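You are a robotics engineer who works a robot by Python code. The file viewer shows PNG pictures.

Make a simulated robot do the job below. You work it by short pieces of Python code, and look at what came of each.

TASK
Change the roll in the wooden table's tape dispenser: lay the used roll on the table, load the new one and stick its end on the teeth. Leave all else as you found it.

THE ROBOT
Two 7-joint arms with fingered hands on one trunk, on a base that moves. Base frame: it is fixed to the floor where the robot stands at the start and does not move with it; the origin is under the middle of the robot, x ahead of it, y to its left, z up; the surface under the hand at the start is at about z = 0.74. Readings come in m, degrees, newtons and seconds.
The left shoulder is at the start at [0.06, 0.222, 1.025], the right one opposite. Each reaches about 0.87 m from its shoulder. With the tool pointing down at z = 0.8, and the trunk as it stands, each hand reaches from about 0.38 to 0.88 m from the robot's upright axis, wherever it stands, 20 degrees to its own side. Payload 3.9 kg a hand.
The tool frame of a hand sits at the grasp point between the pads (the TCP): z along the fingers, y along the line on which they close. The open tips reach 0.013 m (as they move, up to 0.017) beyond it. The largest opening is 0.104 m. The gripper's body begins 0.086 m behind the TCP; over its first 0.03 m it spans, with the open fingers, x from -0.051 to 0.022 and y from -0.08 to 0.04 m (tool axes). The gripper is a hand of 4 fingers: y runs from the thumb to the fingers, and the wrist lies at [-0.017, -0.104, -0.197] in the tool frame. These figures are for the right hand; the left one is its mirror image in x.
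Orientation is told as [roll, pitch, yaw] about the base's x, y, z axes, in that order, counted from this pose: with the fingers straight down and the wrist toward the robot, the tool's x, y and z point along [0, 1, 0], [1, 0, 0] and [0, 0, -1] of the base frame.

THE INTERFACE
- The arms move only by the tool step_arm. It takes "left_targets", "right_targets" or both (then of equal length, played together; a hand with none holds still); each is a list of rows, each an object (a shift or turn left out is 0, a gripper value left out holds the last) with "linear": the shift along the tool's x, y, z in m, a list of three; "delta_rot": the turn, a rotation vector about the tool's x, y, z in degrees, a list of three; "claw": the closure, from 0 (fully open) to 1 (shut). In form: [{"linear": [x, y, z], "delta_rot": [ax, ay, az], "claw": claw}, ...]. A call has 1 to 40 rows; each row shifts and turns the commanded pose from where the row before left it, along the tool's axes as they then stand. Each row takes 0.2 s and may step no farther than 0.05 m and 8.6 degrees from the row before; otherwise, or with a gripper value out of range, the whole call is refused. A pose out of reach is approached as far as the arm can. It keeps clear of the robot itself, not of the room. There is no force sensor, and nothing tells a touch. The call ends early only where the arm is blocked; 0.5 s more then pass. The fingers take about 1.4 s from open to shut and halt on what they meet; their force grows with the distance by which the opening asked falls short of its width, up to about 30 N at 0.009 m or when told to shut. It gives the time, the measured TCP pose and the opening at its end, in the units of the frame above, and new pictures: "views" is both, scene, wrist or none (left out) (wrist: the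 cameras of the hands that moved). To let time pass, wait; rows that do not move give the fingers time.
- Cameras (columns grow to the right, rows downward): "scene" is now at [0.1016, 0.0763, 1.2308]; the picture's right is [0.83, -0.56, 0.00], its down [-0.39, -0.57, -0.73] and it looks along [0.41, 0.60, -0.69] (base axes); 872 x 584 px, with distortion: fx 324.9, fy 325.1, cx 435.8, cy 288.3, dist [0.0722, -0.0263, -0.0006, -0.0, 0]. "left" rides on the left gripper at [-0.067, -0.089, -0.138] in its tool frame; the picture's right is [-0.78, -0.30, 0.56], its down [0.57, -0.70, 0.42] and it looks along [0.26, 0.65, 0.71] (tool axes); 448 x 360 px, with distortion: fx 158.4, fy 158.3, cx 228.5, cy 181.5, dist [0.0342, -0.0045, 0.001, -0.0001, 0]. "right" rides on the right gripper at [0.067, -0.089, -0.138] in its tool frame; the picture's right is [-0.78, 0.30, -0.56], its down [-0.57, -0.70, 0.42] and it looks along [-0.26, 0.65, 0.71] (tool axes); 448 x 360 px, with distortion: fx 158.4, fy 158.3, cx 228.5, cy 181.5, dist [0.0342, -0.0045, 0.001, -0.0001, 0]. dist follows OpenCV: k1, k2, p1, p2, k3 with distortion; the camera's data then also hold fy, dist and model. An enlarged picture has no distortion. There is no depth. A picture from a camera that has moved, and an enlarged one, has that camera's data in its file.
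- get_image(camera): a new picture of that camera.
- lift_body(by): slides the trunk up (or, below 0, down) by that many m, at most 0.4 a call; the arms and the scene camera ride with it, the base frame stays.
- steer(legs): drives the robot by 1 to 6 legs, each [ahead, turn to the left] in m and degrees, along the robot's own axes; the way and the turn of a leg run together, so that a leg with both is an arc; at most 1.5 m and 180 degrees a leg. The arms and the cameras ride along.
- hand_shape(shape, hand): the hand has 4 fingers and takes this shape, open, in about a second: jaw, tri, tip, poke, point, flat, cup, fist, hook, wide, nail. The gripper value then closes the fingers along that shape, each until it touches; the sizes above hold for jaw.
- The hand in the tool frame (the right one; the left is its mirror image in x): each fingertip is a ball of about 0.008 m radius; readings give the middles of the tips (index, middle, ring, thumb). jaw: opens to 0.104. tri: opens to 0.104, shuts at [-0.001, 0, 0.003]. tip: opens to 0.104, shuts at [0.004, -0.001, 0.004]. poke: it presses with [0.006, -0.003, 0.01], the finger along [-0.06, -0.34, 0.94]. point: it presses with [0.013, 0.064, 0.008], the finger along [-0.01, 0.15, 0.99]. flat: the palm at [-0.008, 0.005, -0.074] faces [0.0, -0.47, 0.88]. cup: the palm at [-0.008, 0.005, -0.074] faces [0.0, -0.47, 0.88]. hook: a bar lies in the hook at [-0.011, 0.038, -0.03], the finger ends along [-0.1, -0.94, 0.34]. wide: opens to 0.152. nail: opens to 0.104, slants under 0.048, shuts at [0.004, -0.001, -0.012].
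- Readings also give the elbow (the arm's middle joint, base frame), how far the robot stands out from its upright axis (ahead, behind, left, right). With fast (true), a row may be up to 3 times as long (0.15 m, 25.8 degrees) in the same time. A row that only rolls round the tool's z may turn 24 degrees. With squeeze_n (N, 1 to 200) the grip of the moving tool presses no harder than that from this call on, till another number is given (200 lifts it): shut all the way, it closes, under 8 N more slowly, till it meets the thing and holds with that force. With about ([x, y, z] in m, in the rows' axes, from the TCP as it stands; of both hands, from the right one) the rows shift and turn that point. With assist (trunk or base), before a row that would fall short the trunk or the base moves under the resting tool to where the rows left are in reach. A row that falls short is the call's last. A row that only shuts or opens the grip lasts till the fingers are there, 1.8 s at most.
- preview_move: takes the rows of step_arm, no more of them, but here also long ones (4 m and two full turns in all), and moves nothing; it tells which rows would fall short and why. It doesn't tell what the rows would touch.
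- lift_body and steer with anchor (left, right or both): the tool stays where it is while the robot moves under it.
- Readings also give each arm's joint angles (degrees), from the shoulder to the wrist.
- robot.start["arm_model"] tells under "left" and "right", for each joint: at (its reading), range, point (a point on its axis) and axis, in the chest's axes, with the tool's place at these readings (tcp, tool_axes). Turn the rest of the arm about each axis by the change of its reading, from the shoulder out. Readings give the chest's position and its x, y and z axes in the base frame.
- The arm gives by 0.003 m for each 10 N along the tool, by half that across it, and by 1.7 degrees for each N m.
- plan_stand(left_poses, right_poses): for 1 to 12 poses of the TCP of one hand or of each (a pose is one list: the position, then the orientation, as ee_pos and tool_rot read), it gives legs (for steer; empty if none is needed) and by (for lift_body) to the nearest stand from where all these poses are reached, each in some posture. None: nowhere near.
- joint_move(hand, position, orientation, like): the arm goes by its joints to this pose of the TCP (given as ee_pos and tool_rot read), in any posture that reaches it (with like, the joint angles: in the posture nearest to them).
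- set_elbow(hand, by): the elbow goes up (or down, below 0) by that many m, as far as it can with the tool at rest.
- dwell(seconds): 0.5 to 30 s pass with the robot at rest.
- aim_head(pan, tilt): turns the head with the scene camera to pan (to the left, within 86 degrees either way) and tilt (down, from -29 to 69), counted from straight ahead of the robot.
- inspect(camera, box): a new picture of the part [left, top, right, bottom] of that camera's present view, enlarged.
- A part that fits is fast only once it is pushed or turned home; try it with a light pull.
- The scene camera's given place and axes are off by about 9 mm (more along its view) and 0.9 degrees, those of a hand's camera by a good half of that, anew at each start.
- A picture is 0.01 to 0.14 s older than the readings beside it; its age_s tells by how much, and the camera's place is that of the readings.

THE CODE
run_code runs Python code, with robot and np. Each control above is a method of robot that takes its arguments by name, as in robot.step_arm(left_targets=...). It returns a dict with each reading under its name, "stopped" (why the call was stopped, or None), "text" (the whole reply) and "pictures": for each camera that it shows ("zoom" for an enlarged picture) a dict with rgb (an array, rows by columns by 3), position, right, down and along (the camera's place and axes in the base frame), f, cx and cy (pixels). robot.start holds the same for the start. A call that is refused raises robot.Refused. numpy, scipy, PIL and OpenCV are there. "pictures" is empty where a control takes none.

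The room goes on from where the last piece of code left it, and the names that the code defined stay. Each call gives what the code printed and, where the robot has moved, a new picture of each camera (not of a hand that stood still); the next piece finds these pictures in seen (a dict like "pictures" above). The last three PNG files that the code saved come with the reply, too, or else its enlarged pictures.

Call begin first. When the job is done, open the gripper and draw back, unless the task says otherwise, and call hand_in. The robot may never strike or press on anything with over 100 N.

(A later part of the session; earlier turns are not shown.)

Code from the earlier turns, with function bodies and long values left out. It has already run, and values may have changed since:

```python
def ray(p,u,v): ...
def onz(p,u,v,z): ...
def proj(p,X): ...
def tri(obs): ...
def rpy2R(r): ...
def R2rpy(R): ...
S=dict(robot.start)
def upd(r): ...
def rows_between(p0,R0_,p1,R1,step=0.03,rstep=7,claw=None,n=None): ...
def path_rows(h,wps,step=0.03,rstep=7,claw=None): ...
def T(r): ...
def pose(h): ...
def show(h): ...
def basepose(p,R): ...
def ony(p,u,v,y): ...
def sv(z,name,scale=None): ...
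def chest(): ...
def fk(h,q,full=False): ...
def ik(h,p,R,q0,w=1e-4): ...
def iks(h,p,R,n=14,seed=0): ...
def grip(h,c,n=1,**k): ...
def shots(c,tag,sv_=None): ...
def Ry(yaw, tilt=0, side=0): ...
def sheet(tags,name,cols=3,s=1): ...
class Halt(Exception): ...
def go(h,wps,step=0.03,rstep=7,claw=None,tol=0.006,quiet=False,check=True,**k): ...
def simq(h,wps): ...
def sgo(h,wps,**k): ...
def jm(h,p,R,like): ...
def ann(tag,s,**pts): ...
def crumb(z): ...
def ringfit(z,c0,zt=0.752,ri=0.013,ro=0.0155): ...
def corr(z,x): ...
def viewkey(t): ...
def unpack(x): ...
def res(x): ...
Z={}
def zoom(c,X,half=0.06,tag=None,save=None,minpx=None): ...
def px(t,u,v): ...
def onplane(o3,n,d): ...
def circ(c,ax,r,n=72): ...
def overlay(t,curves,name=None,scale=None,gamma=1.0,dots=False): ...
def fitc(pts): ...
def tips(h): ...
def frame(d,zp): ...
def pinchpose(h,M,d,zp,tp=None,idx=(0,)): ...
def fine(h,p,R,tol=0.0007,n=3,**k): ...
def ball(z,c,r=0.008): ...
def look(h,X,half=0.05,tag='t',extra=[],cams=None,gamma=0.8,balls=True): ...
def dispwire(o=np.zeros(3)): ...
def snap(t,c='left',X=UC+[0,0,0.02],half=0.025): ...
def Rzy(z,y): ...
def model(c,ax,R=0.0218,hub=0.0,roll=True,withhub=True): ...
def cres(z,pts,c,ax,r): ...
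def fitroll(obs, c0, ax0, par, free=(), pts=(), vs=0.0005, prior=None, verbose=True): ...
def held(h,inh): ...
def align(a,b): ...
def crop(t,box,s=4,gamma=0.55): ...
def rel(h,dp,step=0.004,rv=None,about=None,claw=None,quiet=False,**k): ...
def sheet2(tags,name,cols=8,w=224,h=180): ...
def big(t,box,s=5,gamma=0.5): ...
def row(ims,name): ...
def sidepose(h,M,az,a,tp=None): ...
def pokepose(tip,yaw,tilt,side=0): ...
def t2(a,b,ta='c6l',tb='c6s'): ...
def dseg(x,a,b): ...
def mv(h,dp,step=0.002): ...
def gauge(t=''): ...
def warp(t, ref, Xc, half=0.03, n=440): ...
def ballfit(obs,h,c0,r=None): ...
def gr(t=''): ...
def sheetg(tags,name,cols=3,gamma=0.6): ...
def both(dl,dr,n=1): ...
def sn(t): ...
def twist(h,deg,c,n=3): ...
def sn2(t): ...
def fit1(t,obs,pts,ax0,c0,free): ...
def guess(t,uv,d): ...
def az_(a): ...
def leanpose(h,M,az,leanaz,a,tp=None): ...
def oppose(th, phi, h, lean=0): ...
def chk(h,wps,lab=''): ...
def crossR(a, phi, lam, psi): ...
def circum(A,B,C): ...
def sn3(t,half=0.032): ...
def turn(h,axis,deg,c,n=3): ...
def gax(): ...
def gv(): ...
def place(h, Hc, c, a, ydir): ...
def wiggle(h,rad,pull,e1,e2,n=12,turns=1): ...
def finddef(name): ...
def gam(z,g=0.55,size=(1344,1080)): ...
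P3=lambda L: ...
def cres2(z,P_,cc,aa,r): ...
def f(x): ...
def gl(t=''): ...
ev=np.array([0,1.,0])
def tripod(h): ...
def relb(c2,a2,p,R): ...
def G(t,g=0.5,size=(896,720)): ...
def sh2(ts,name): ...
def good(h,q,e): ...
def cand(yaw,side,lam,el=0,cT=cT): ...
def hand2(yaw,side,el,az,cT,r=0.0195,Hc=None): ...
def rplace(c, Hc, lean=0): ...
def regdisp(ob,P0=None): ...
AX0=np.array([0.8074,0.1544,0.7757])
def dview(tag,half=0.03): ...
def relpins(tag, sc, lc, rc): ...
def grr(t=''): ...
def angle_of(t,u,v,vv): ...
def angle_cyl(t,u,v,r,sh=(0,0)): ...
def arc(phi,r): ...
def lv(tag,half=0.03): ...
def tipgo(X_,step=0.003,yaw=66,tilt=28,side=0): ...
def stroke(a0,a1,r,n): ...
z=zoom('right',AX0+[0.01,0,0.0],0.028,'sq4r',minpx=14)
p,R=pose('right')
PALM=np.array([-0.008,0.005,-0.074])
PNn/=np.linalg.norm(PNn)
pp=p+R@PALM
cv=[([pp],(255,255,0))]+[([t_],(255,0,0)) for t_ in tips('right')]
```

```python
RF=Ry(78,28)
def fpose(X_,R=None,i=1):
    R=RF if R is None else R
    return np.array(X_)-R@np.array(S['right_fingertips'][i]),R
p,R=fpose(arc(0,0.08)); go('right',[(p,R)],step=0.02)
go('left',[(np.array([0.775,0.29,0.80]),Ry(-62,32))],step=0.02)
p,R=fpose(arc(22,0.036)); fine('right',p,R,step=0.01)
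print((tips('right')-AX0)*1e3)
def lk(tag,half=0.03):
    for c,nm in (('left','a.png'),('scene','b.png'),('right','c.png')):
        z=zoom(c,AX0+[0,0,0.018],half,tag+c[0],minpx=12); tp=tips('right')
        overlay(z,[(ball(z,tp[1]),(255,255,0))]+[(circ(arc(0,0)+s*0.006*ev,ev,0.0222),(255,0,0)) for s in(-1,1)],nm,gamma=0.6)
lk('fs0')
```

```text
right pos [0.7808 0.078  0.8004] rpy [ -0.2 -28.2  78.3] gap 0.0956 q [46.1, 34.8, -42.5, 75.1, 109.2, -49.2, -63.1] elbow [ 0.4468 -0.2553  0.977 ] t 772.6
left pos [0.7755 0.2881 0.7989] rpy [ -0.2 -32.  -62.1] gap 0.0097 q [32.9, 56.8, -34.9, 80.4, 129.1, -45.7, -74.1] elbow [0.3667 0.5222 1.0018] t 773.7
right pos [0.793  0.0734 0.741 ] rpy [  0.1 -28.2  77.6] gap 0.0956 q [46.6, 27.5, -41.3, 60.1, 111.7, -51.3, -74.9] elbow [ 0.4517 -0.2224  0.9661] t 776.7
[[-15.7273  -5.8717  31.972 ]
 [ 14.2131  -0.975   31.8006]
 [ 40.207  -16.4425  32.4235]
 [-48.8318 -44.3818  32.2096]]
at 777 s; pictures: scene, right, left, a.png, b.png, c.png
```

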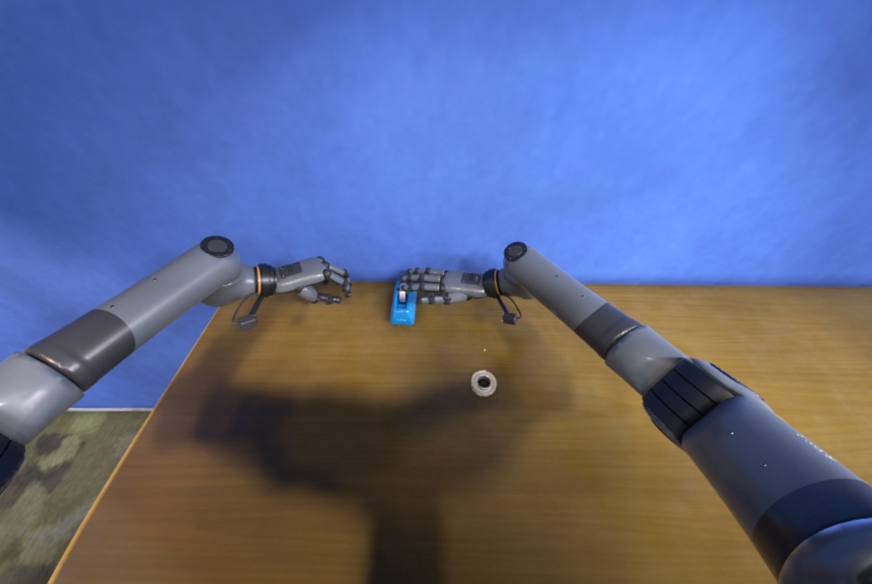

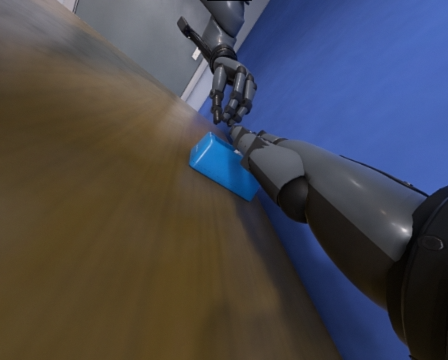

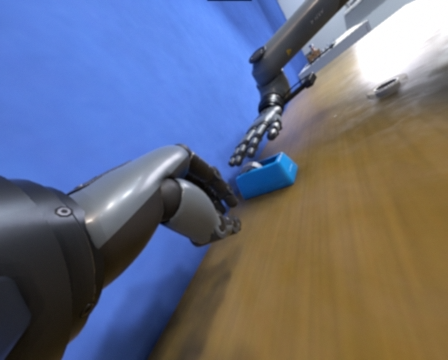

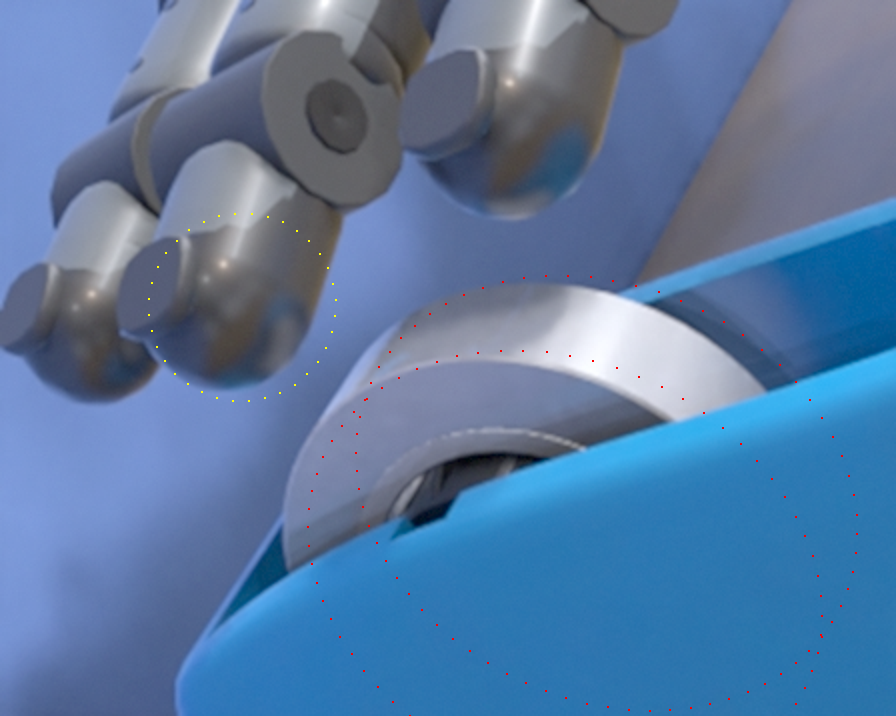

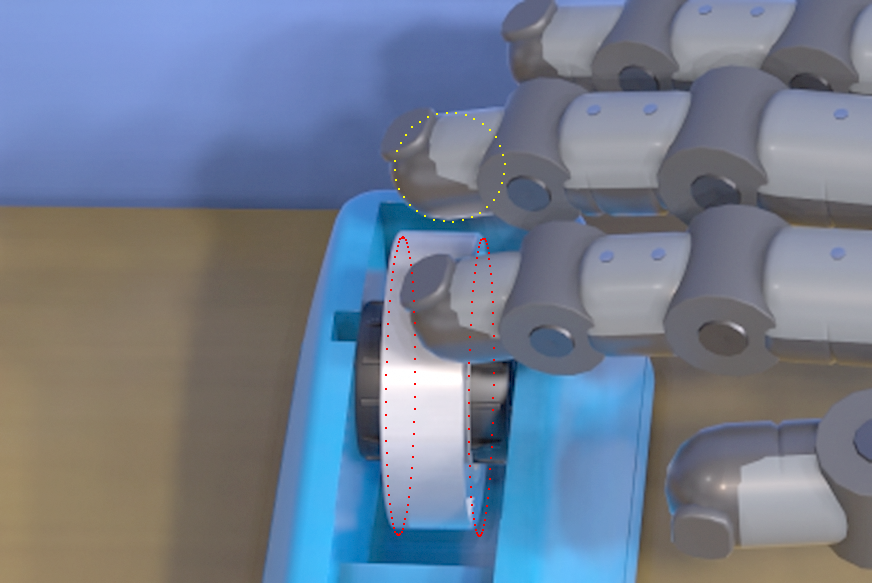

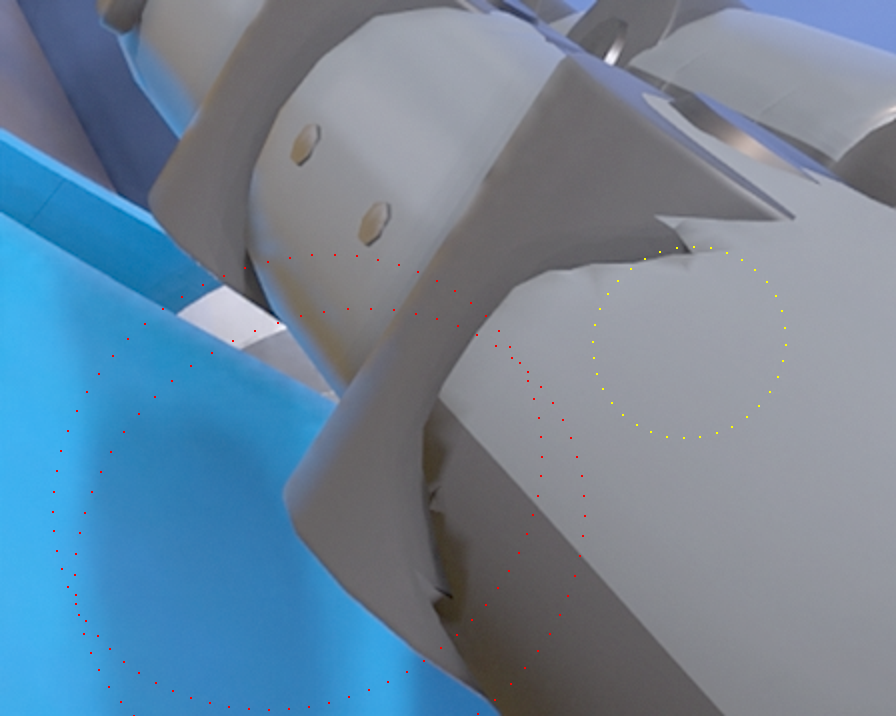

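```python
def mvt(d,n=1,h='right'):
    p,R=pose(h); d=np.array(d,float)/n
    r_=upd(robot.step_arm(**{h+'_targets':[{'linear':list(map(float,R.T@d))}]*n})); return r_
def rep():
    q=tips('right')[1]-AX0; print('tip',np.round(q*1e3,1),'r',round(np.hypot(q[0],q[2])*1e3,1),'phi',round(np.degrees(np.arctan2(q[0],q[2])),1),S['right_fingertips'][1])
a_=np.radians(23); mvt([-0.0063*np.sin(a_),0.0015,-0.0063*np.cos(a_)],4); rep()
zoom('left',AX0+[0,0,0.018],0.03,'fs1l',minpx=12); zoom('scene',AX0+[0,0,0.018],0.03,'fs1s',minpx=12)
stroke(23,5,0.0295,6); rep()
zoom('left',AX0+[0,0,0.018],0.03,'fs2l',minpx=12); zoom('scene',AX0+[0,0,0.018],0.03,'fs2s',minpx=12)
sh2(['fs1l','fs2l'],'a.png'); overlay('fs1s',[],'b.png',gamma=0.5); overlay('fs2s',[],'c.png',gamma=0.5)
```

```text
tip [11.2  2.  28. ] r 30.2 phi 21.7 [-0.0113, 0.1059, -0.0198]
tip [-28.7467  -4.1471  28.0175] r 40.141636138105916 phi -45.73593253273257 None
tip [ 1.7  0.3 28.8] r 28.9 phi 3.4 [-0.0113, 0.1059, -0.0198]
at 779 s; pictures: scene, right, a.png, b.png, c.png
```

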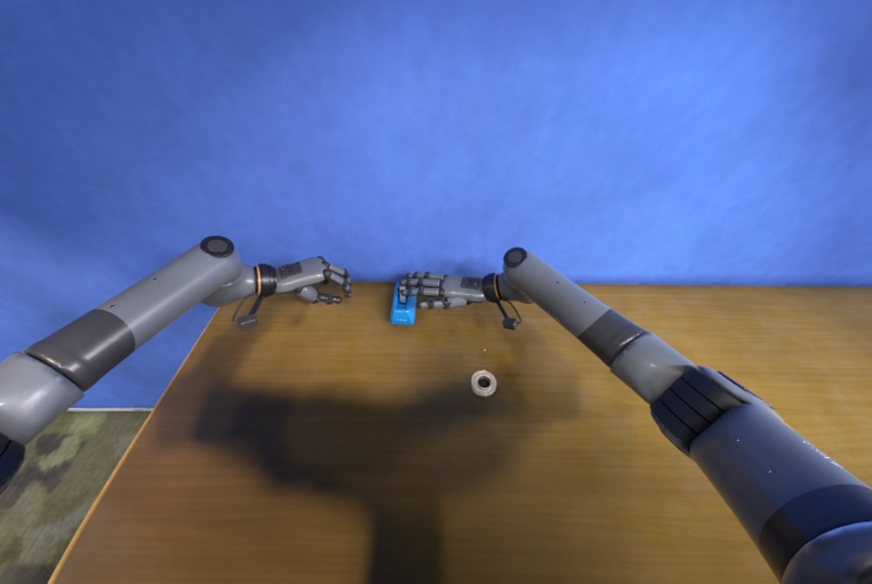

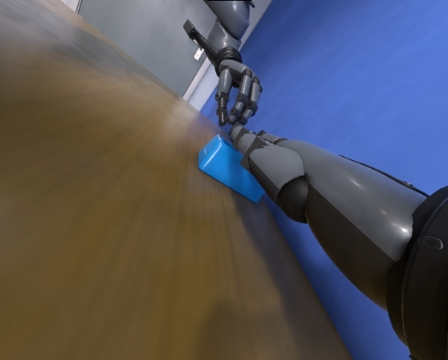

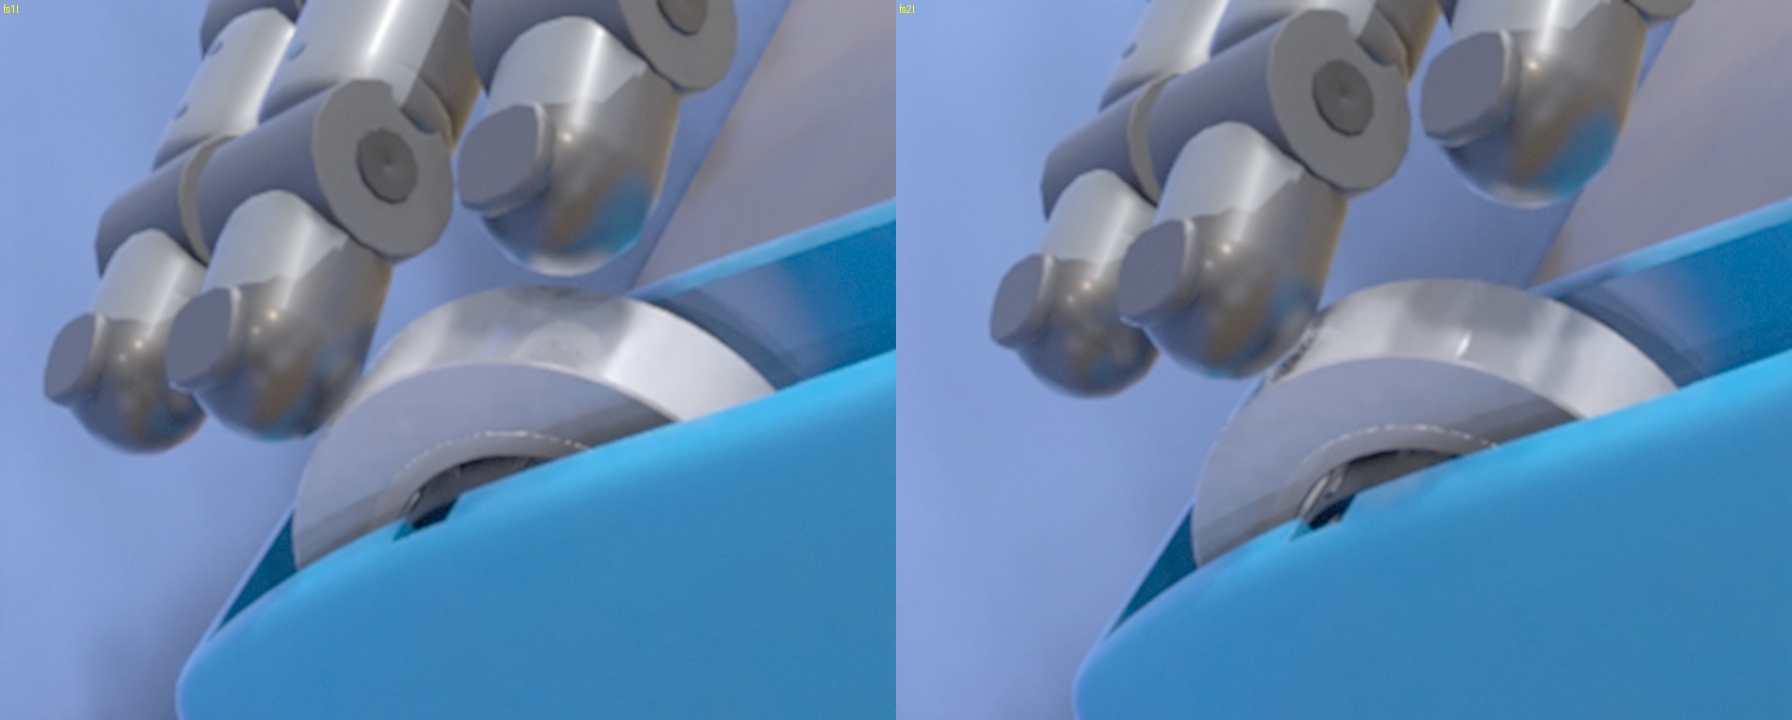

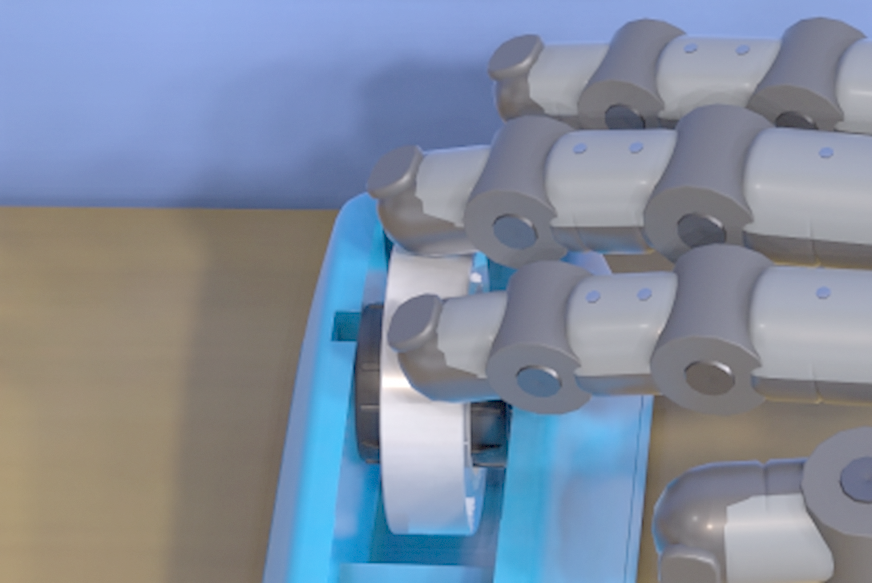

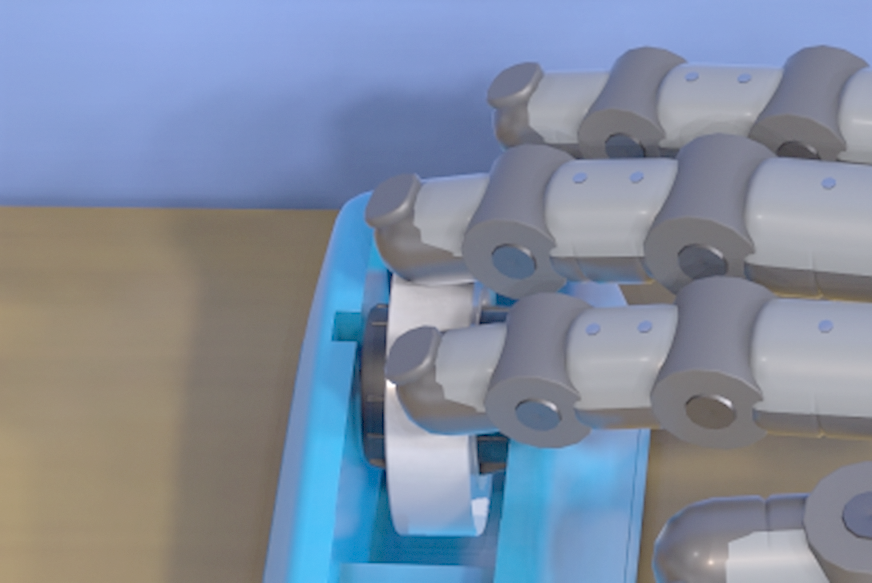

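```python
stroke(5,-22,0.0295,9); rep()
zoom('left',AX0+[0,0,0.018],0.03,'fs3l',minpx=12)
a_=np.radians(-22); mvt([0.005*np.sin(a_),0,0.005*np.cos(a_)],4); rep()
mvt([0.022,0,0.02],3)
zoom('left',AX0+[0,0,0.018],0.03,'fs4l',minpx=12); zoom('scene',AX0+[0,0,0.005],0.022,'fs4s',minpx=12)
sh2(['fs3l','fs4l'],'a.png'); overlay('fs4s',[],'b.png',gamma=0.45)
```

```text
tip [-40.3788  -3.4067  26.3175] r 48.19809441774452 phi -56.90505775488064 None
tip [-9.9  1.1 27.1] r 28.9 phi -20.1 [-0.0113, 0.1059, -0.0198]
tip [-12.    2.9  31.9] r 34.1 phi -20.6 [-0.0113, 0.1059, -0.0198]
at 784 s; pictures: scene, right, a.png, b.png
```

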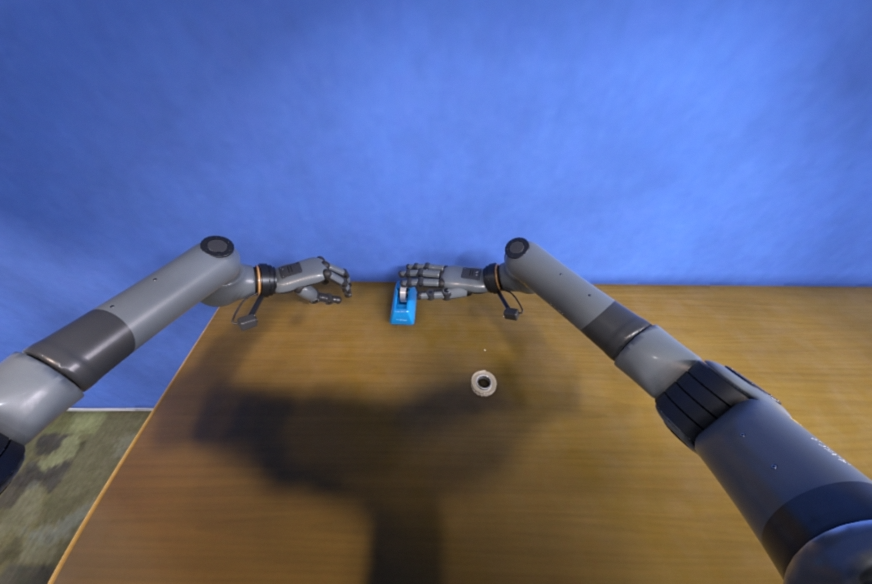

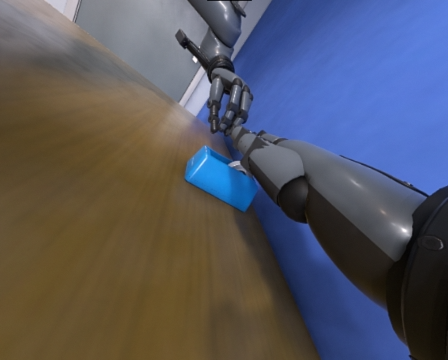

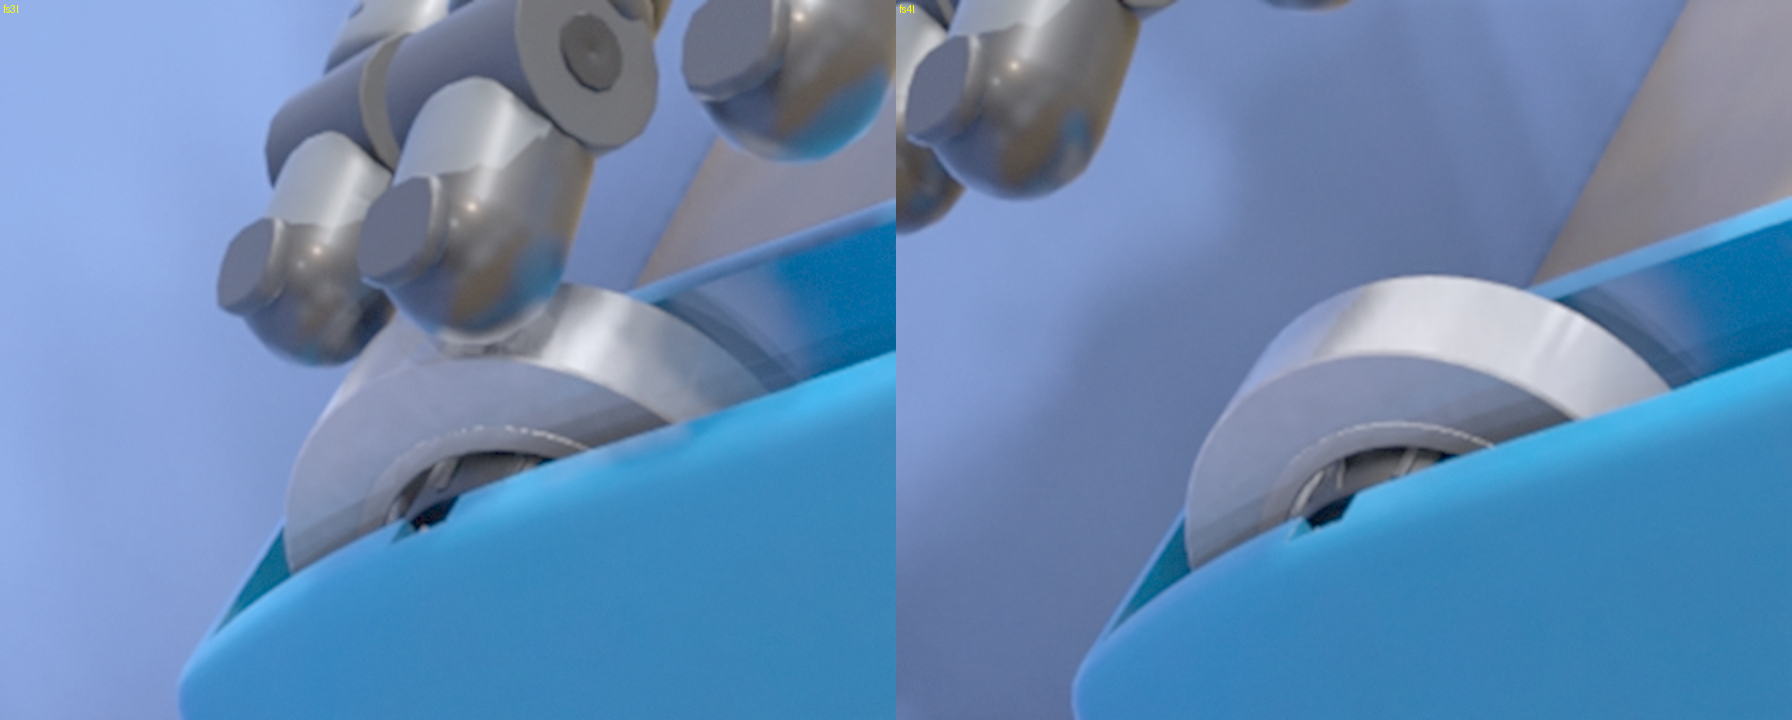

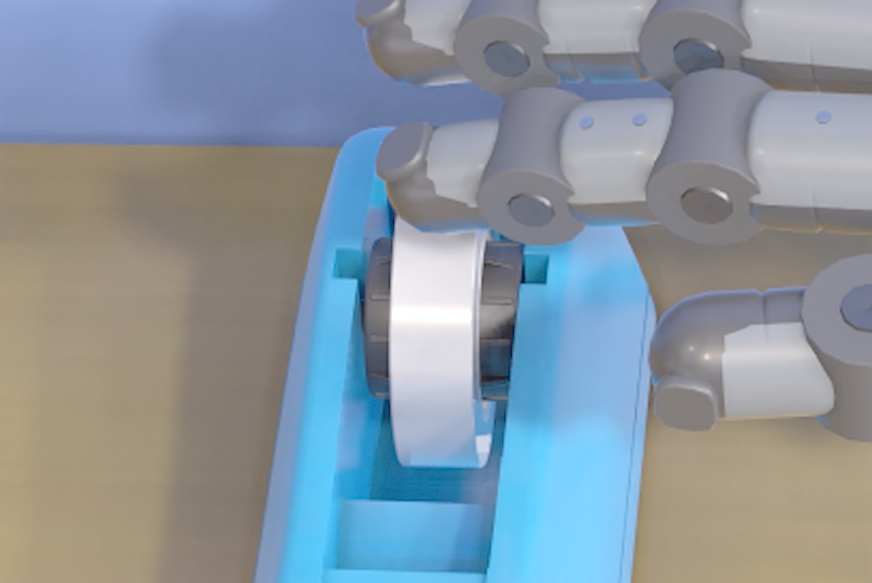

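```python
for y in (266,300,340,378): print(y,angle_cyl('fs4s',497,y,0.0118))
p,R=pose('right')
go('right',[(p+[0,0,0.07],R),(np.array([0.785,0.17,0.92]),Ry(78,14))],step=0.02)
print(tips('right'))
z=zoom('right',AX0+[0.005,0,0.0],0.028,'sq5r',minpx=14); print(z['position'])
overlay('sq5r',[([AX0+[0.026*np.sin(np.radians(a)),v_,0.026*np.cos(np.radians(a))] for v_ in(-0.005,0.007)],(255,255,0)) for a in (83,)],'a.png',gamma=0.5)
```

```text
266 (3.2, -7.5)
300 (-26.0, -7.8)
340 (-54.8, -8.0)
378 (-85.7, -7.8)
right pos [0.7853 0.1699 0.9203] rpy [  0.1 -14.2  78.1] gap 0.0956 q [68.7, 31.5, -54.4, 77.7, 95.4, -52.7, -30.0] elbow [ 0.5039 -0.2051  1.0638] t 786.4
[[0.7861 0.2587 0.9673]
 [0.8165 0.2633 0.9655]
 [0.8422 0.2486 0.9673]
 [0.7537 0.2212 0.9784]]
[0.6971 0.0687 1.0314]
at 786 s; pictures: scene, right, a.png
```

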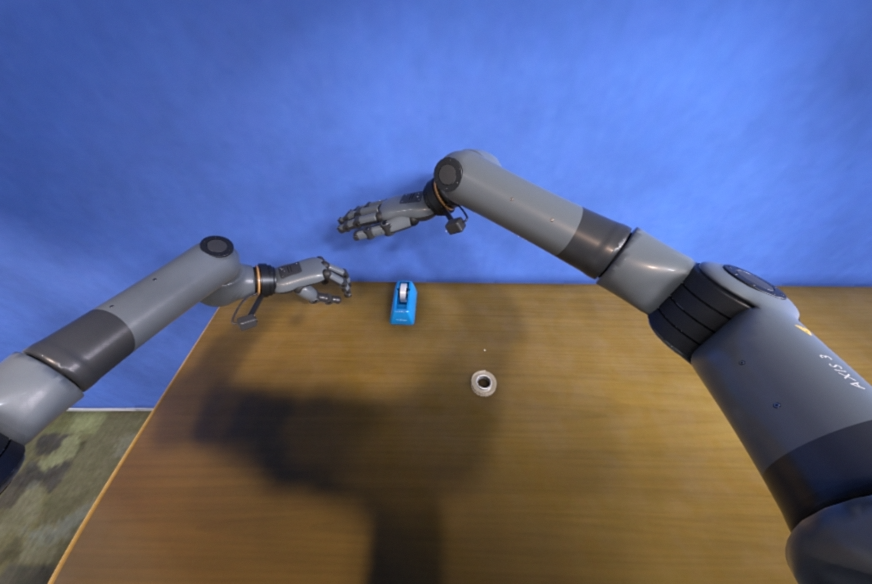

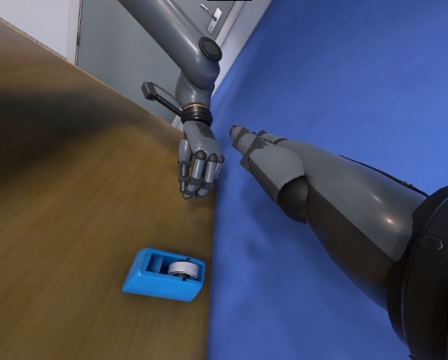

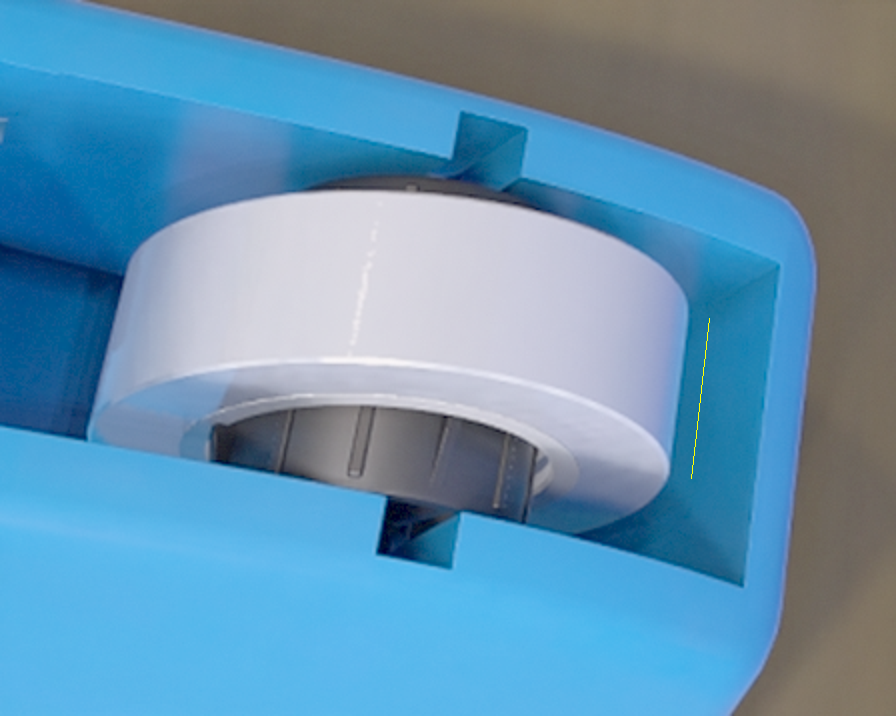

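```python
RF=Ry(78,28)
X0=arc(15,0.035)+[0,-0.0035,0]
p,R=fpose(X0+[-0.005,0,0.05],i=0); go('right',[(p,R)],step=0.02)
p,R=fpose(X0,i=0); fine('right',p,R,step=0.01)
print((tips('right')-AX0)*1e3)
def lk(tag,half=0.03,idx=(0,1)):
    for c,nm in (('left','a.png'),('scene','b.png')):
        z=zoom(c,AX0+[0,0,0.018],half,tag+c[0],minpx=12); tp=tips('right')
        overlay(z,[(ball(z,tp[i]),(255,255,0)) for i in idx]+[(circ(AX0+s*0.006*ev,ev,0.0222),(255,0,0)) for s in(-1,1)],nm,gamma=0.6)
lk('ft0')
```

```text
right pos [0.8136 0.0752 0.7937] rpy [ -0.3 -28.   77.9] gap 0.0956 q [51.2, 28.6, -40.2, 60.5, 110.5, -53.6, -69.7] elbow [ 0.4637 -0.2227  0.9849] t 788.6
right pos [0.8193 0.0759 0.7433] rpy [  0.1 -27.8  78. ] gap 0.0956 q [53.4, 20.3, -36.9, 43.1, 111.0, -57.5, -81.6] elbow [ 0.472  -0.181   0.9831] t 791.3
[[ 10.1316  -2.98    33.7603]
 [ 40.5654   1.7164  34.4876]
 [ 66.139  -13.157   34.2   ]
 [-22.7027 -41.7176  34.3101]]
at 791 s; pictures: scene, right, a.png, b.png
```

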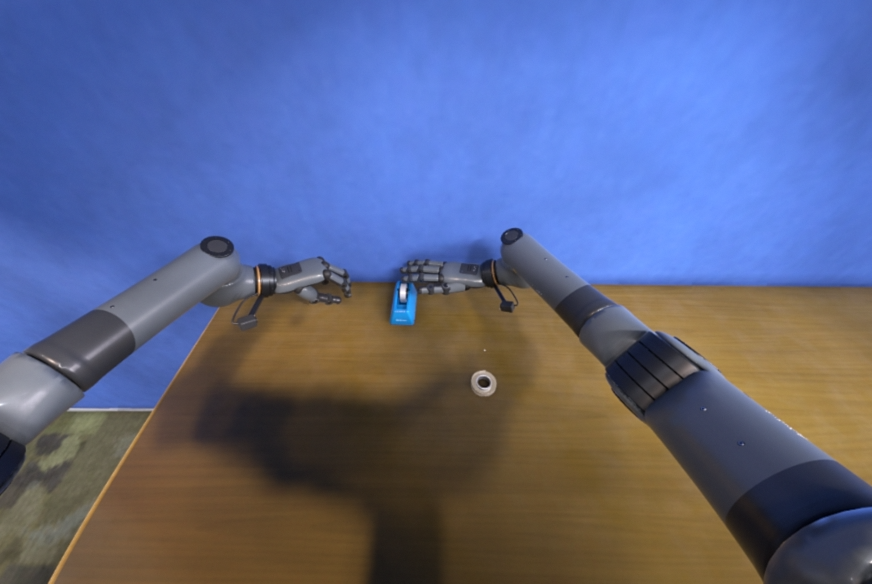

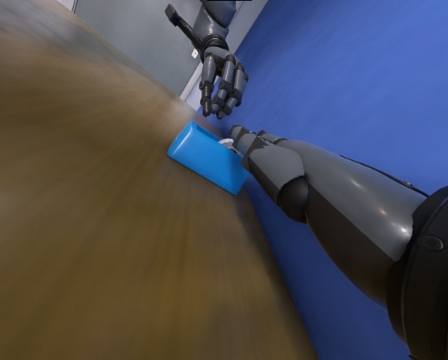

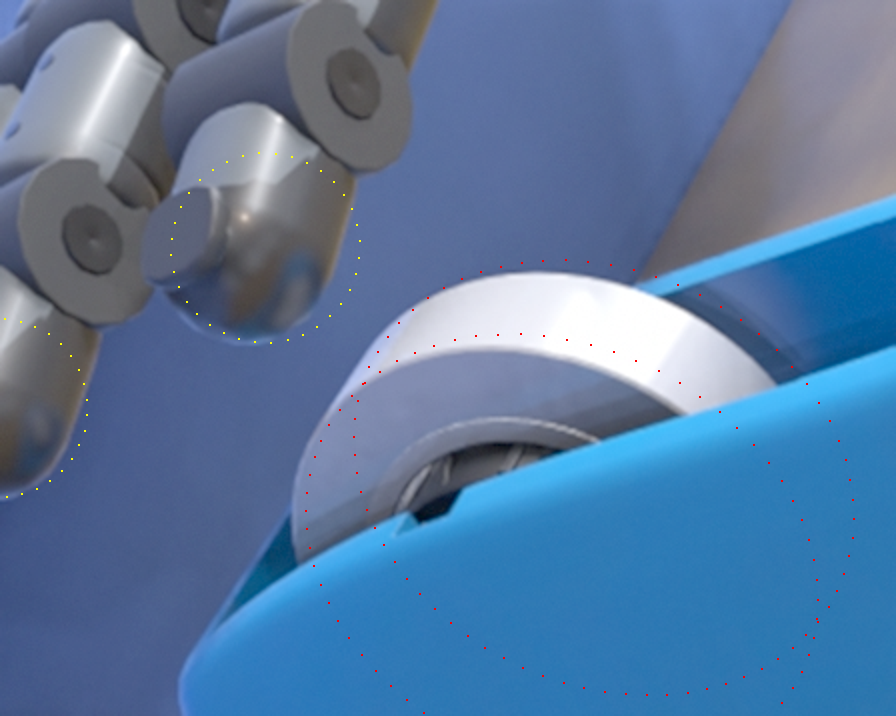

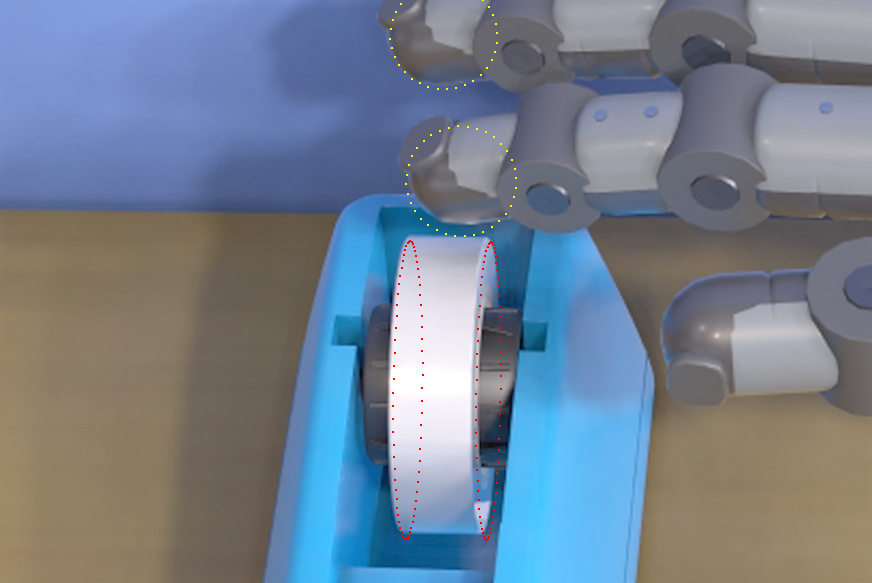

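```python
def rep2():
    q=(tips('right')[:2]-AX0)*1e3; print([(round(np.hypot(a[0],a[2]),1),round(np.degrees(np.arctan2(a[0],a[2])),1),round(a[1],1)) for a in q])
def stroke(a0,a1,r,n):
    p,R=pose('right'); ph=np.linspace(a0,a1,n+1)
    rows=[{'linear':list(map(float,R.T@(arc(ph[i+1],r)-arc(ph[i],r))))} for i in range(n)]
    r_=upd(robot.step_arm(right_targets=rows)); rep2()
def lz(t): zoom('left',AX0+[0,0,0.018],0.03,t,minpx=12)
a_=np.radians(16); mvt([-0.0067*np.sin(a_),0.0005,-0.0067*np.cos(a_)],4); rep2(); lz('g0')
stroke(16,-8,0.029,8); lz('g1')
stroke(-8,-31.5,0.029,8); lz('g2')
stroke(31.5,10,0.029,7); lz('g3')
sh2(['g0','g1','g2','g3'],'a.png')
```

```text
[(np.float64(30.5), np.float64(17.4), np.float64(-1.6)), (np.float64(49.5), np.float64(53.2), np.float64(3.0))]
[(np.float64(28.8), np.float64(-10.1), np.float64(-2.2)), (np.float64(38.3), np.float64(39.8), np.float64(2.8))]
[(np.float64(28.5), np.float64(-30.0), np.float64(-2.9)), (np.float64(29.9), np.float64(30.8), np.float64(2.1))]
[(np.float64(39.8), np.float64(-41.8), np.float64(-1.9)), (np.float64(30.3), np.float64(6.6), np.float64(3.3))]
at 798 s; pictures: scene, right, a.png
```

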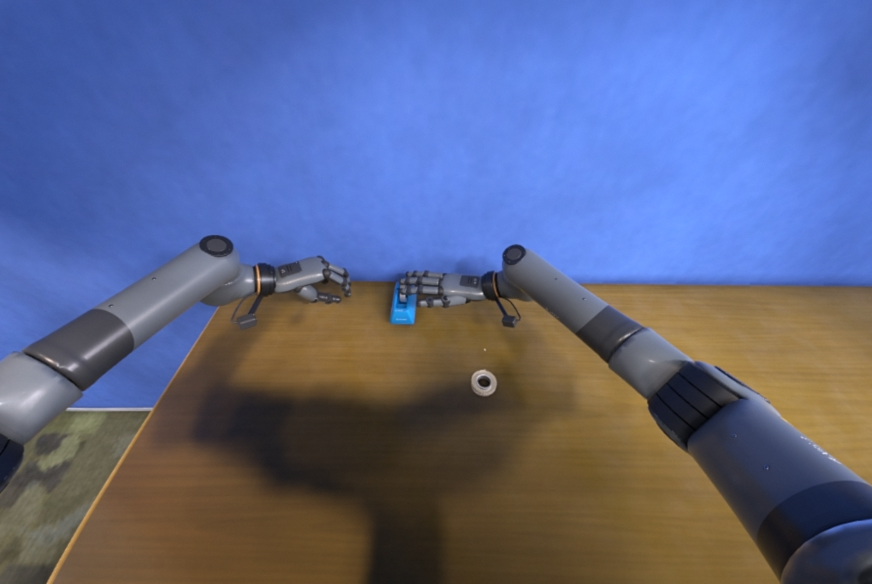

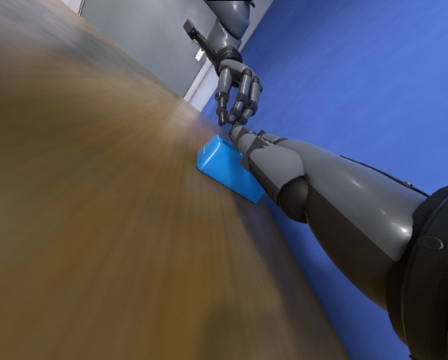

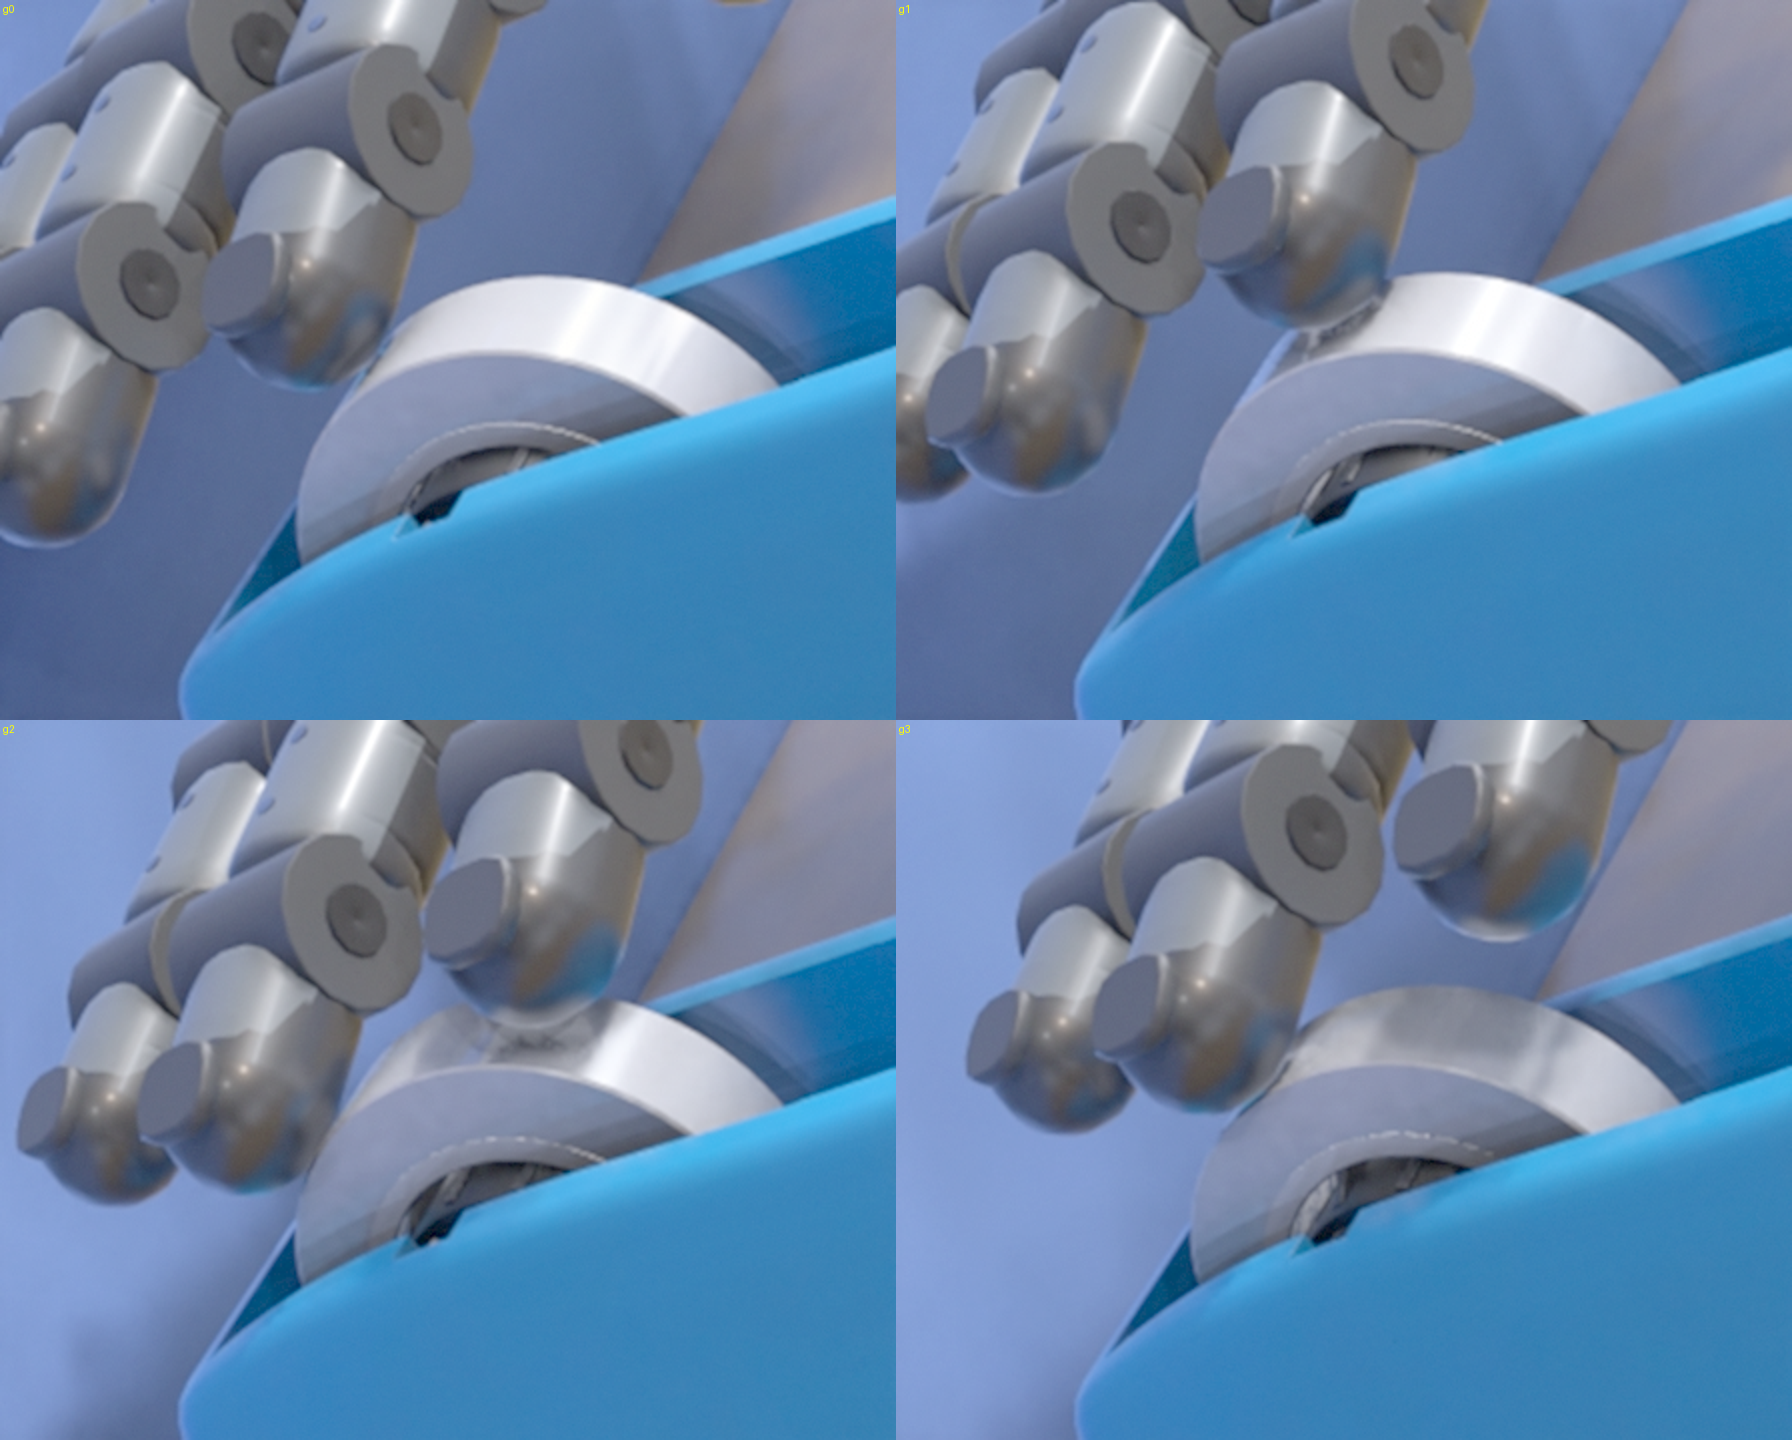

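```python
stroke(10,-8,0.029,6); lz('g4')
stroke(-8,-24,0.029,6); lz('g5')
sh2(['g4','g5'],'a.png')
```

```text
[(np.float64(45.0), np.float64(-49.5), np.float64(-2.7)), (np.float64(29.9), np.float64(-8.1), np.float64(2.5))]
[(np.float64(50.1), np.float64(-57.9), np.float64(-2.0)), (np.float64(29.3), np.float64(-24.8), np.float64(3.6))]
at 802 s; pictures: scene, right, a.png
```

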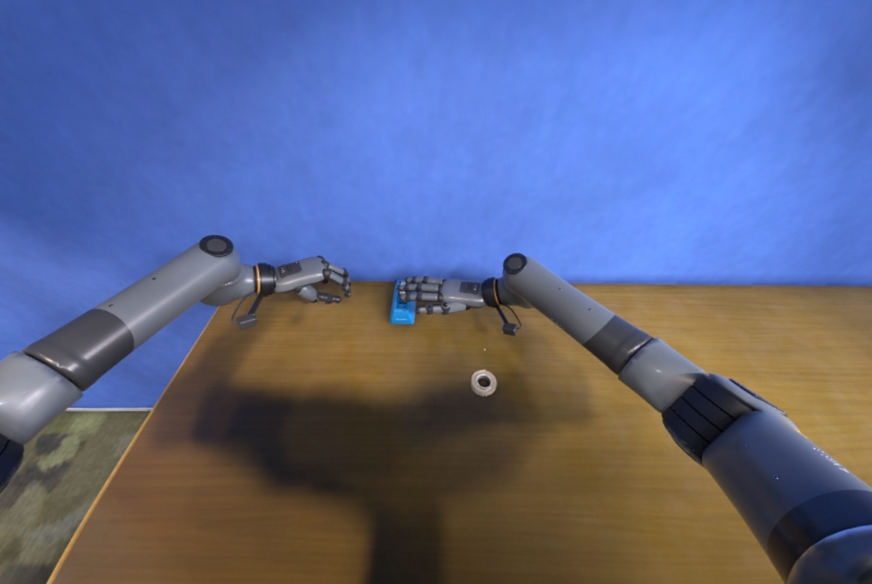

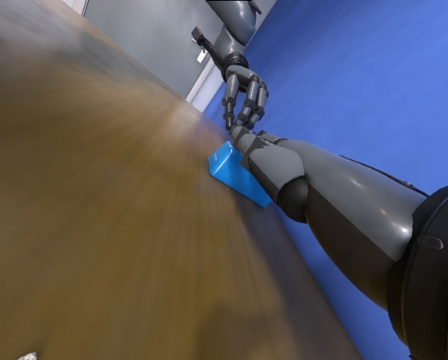

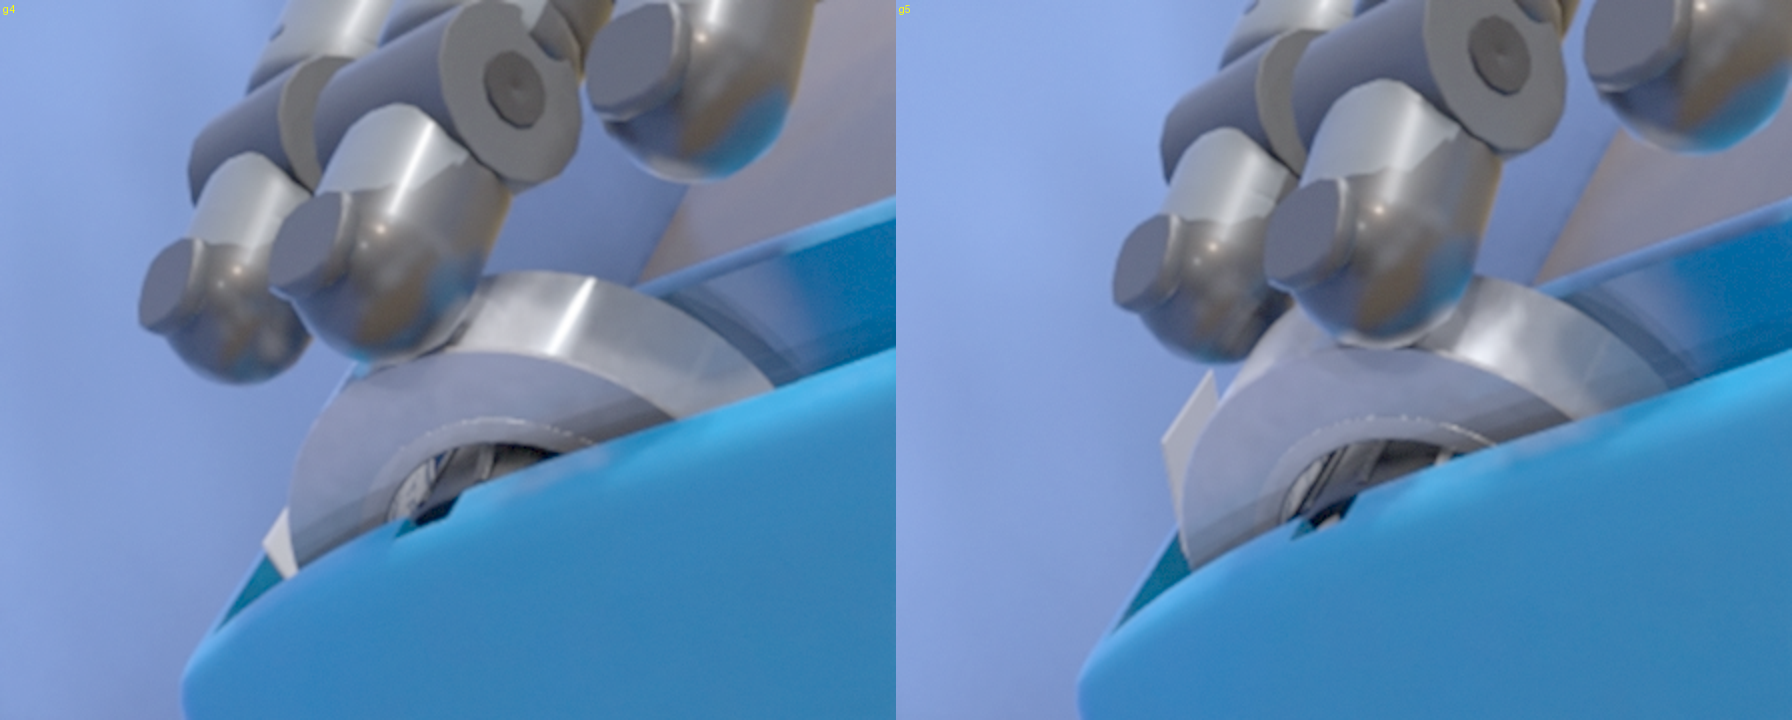

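```python
print(angle_cyl('g5',1213-896,370,0.0262))
stroke(-24,-39,0.029,5); lz('g6')
a_=np.radians(-39); mvt([0.004*np.sin(a_),0,0.004*np.cos(a_)],5); 
mvt([0.0,0,0.012],3); upd(robot.dwell(seconds=1.0)); lz('g7')
sh2(['g6','g7'],'a.png')
```

```text
(11.2, 8.6)
[(np.float64(54.2), np.float64(-64.2), np.float64(-2.7)), (np.float64(29.6), np.float64(-40.9), np.float64(2.3))]
at 807 s; pictures: scene, right, a.png
```

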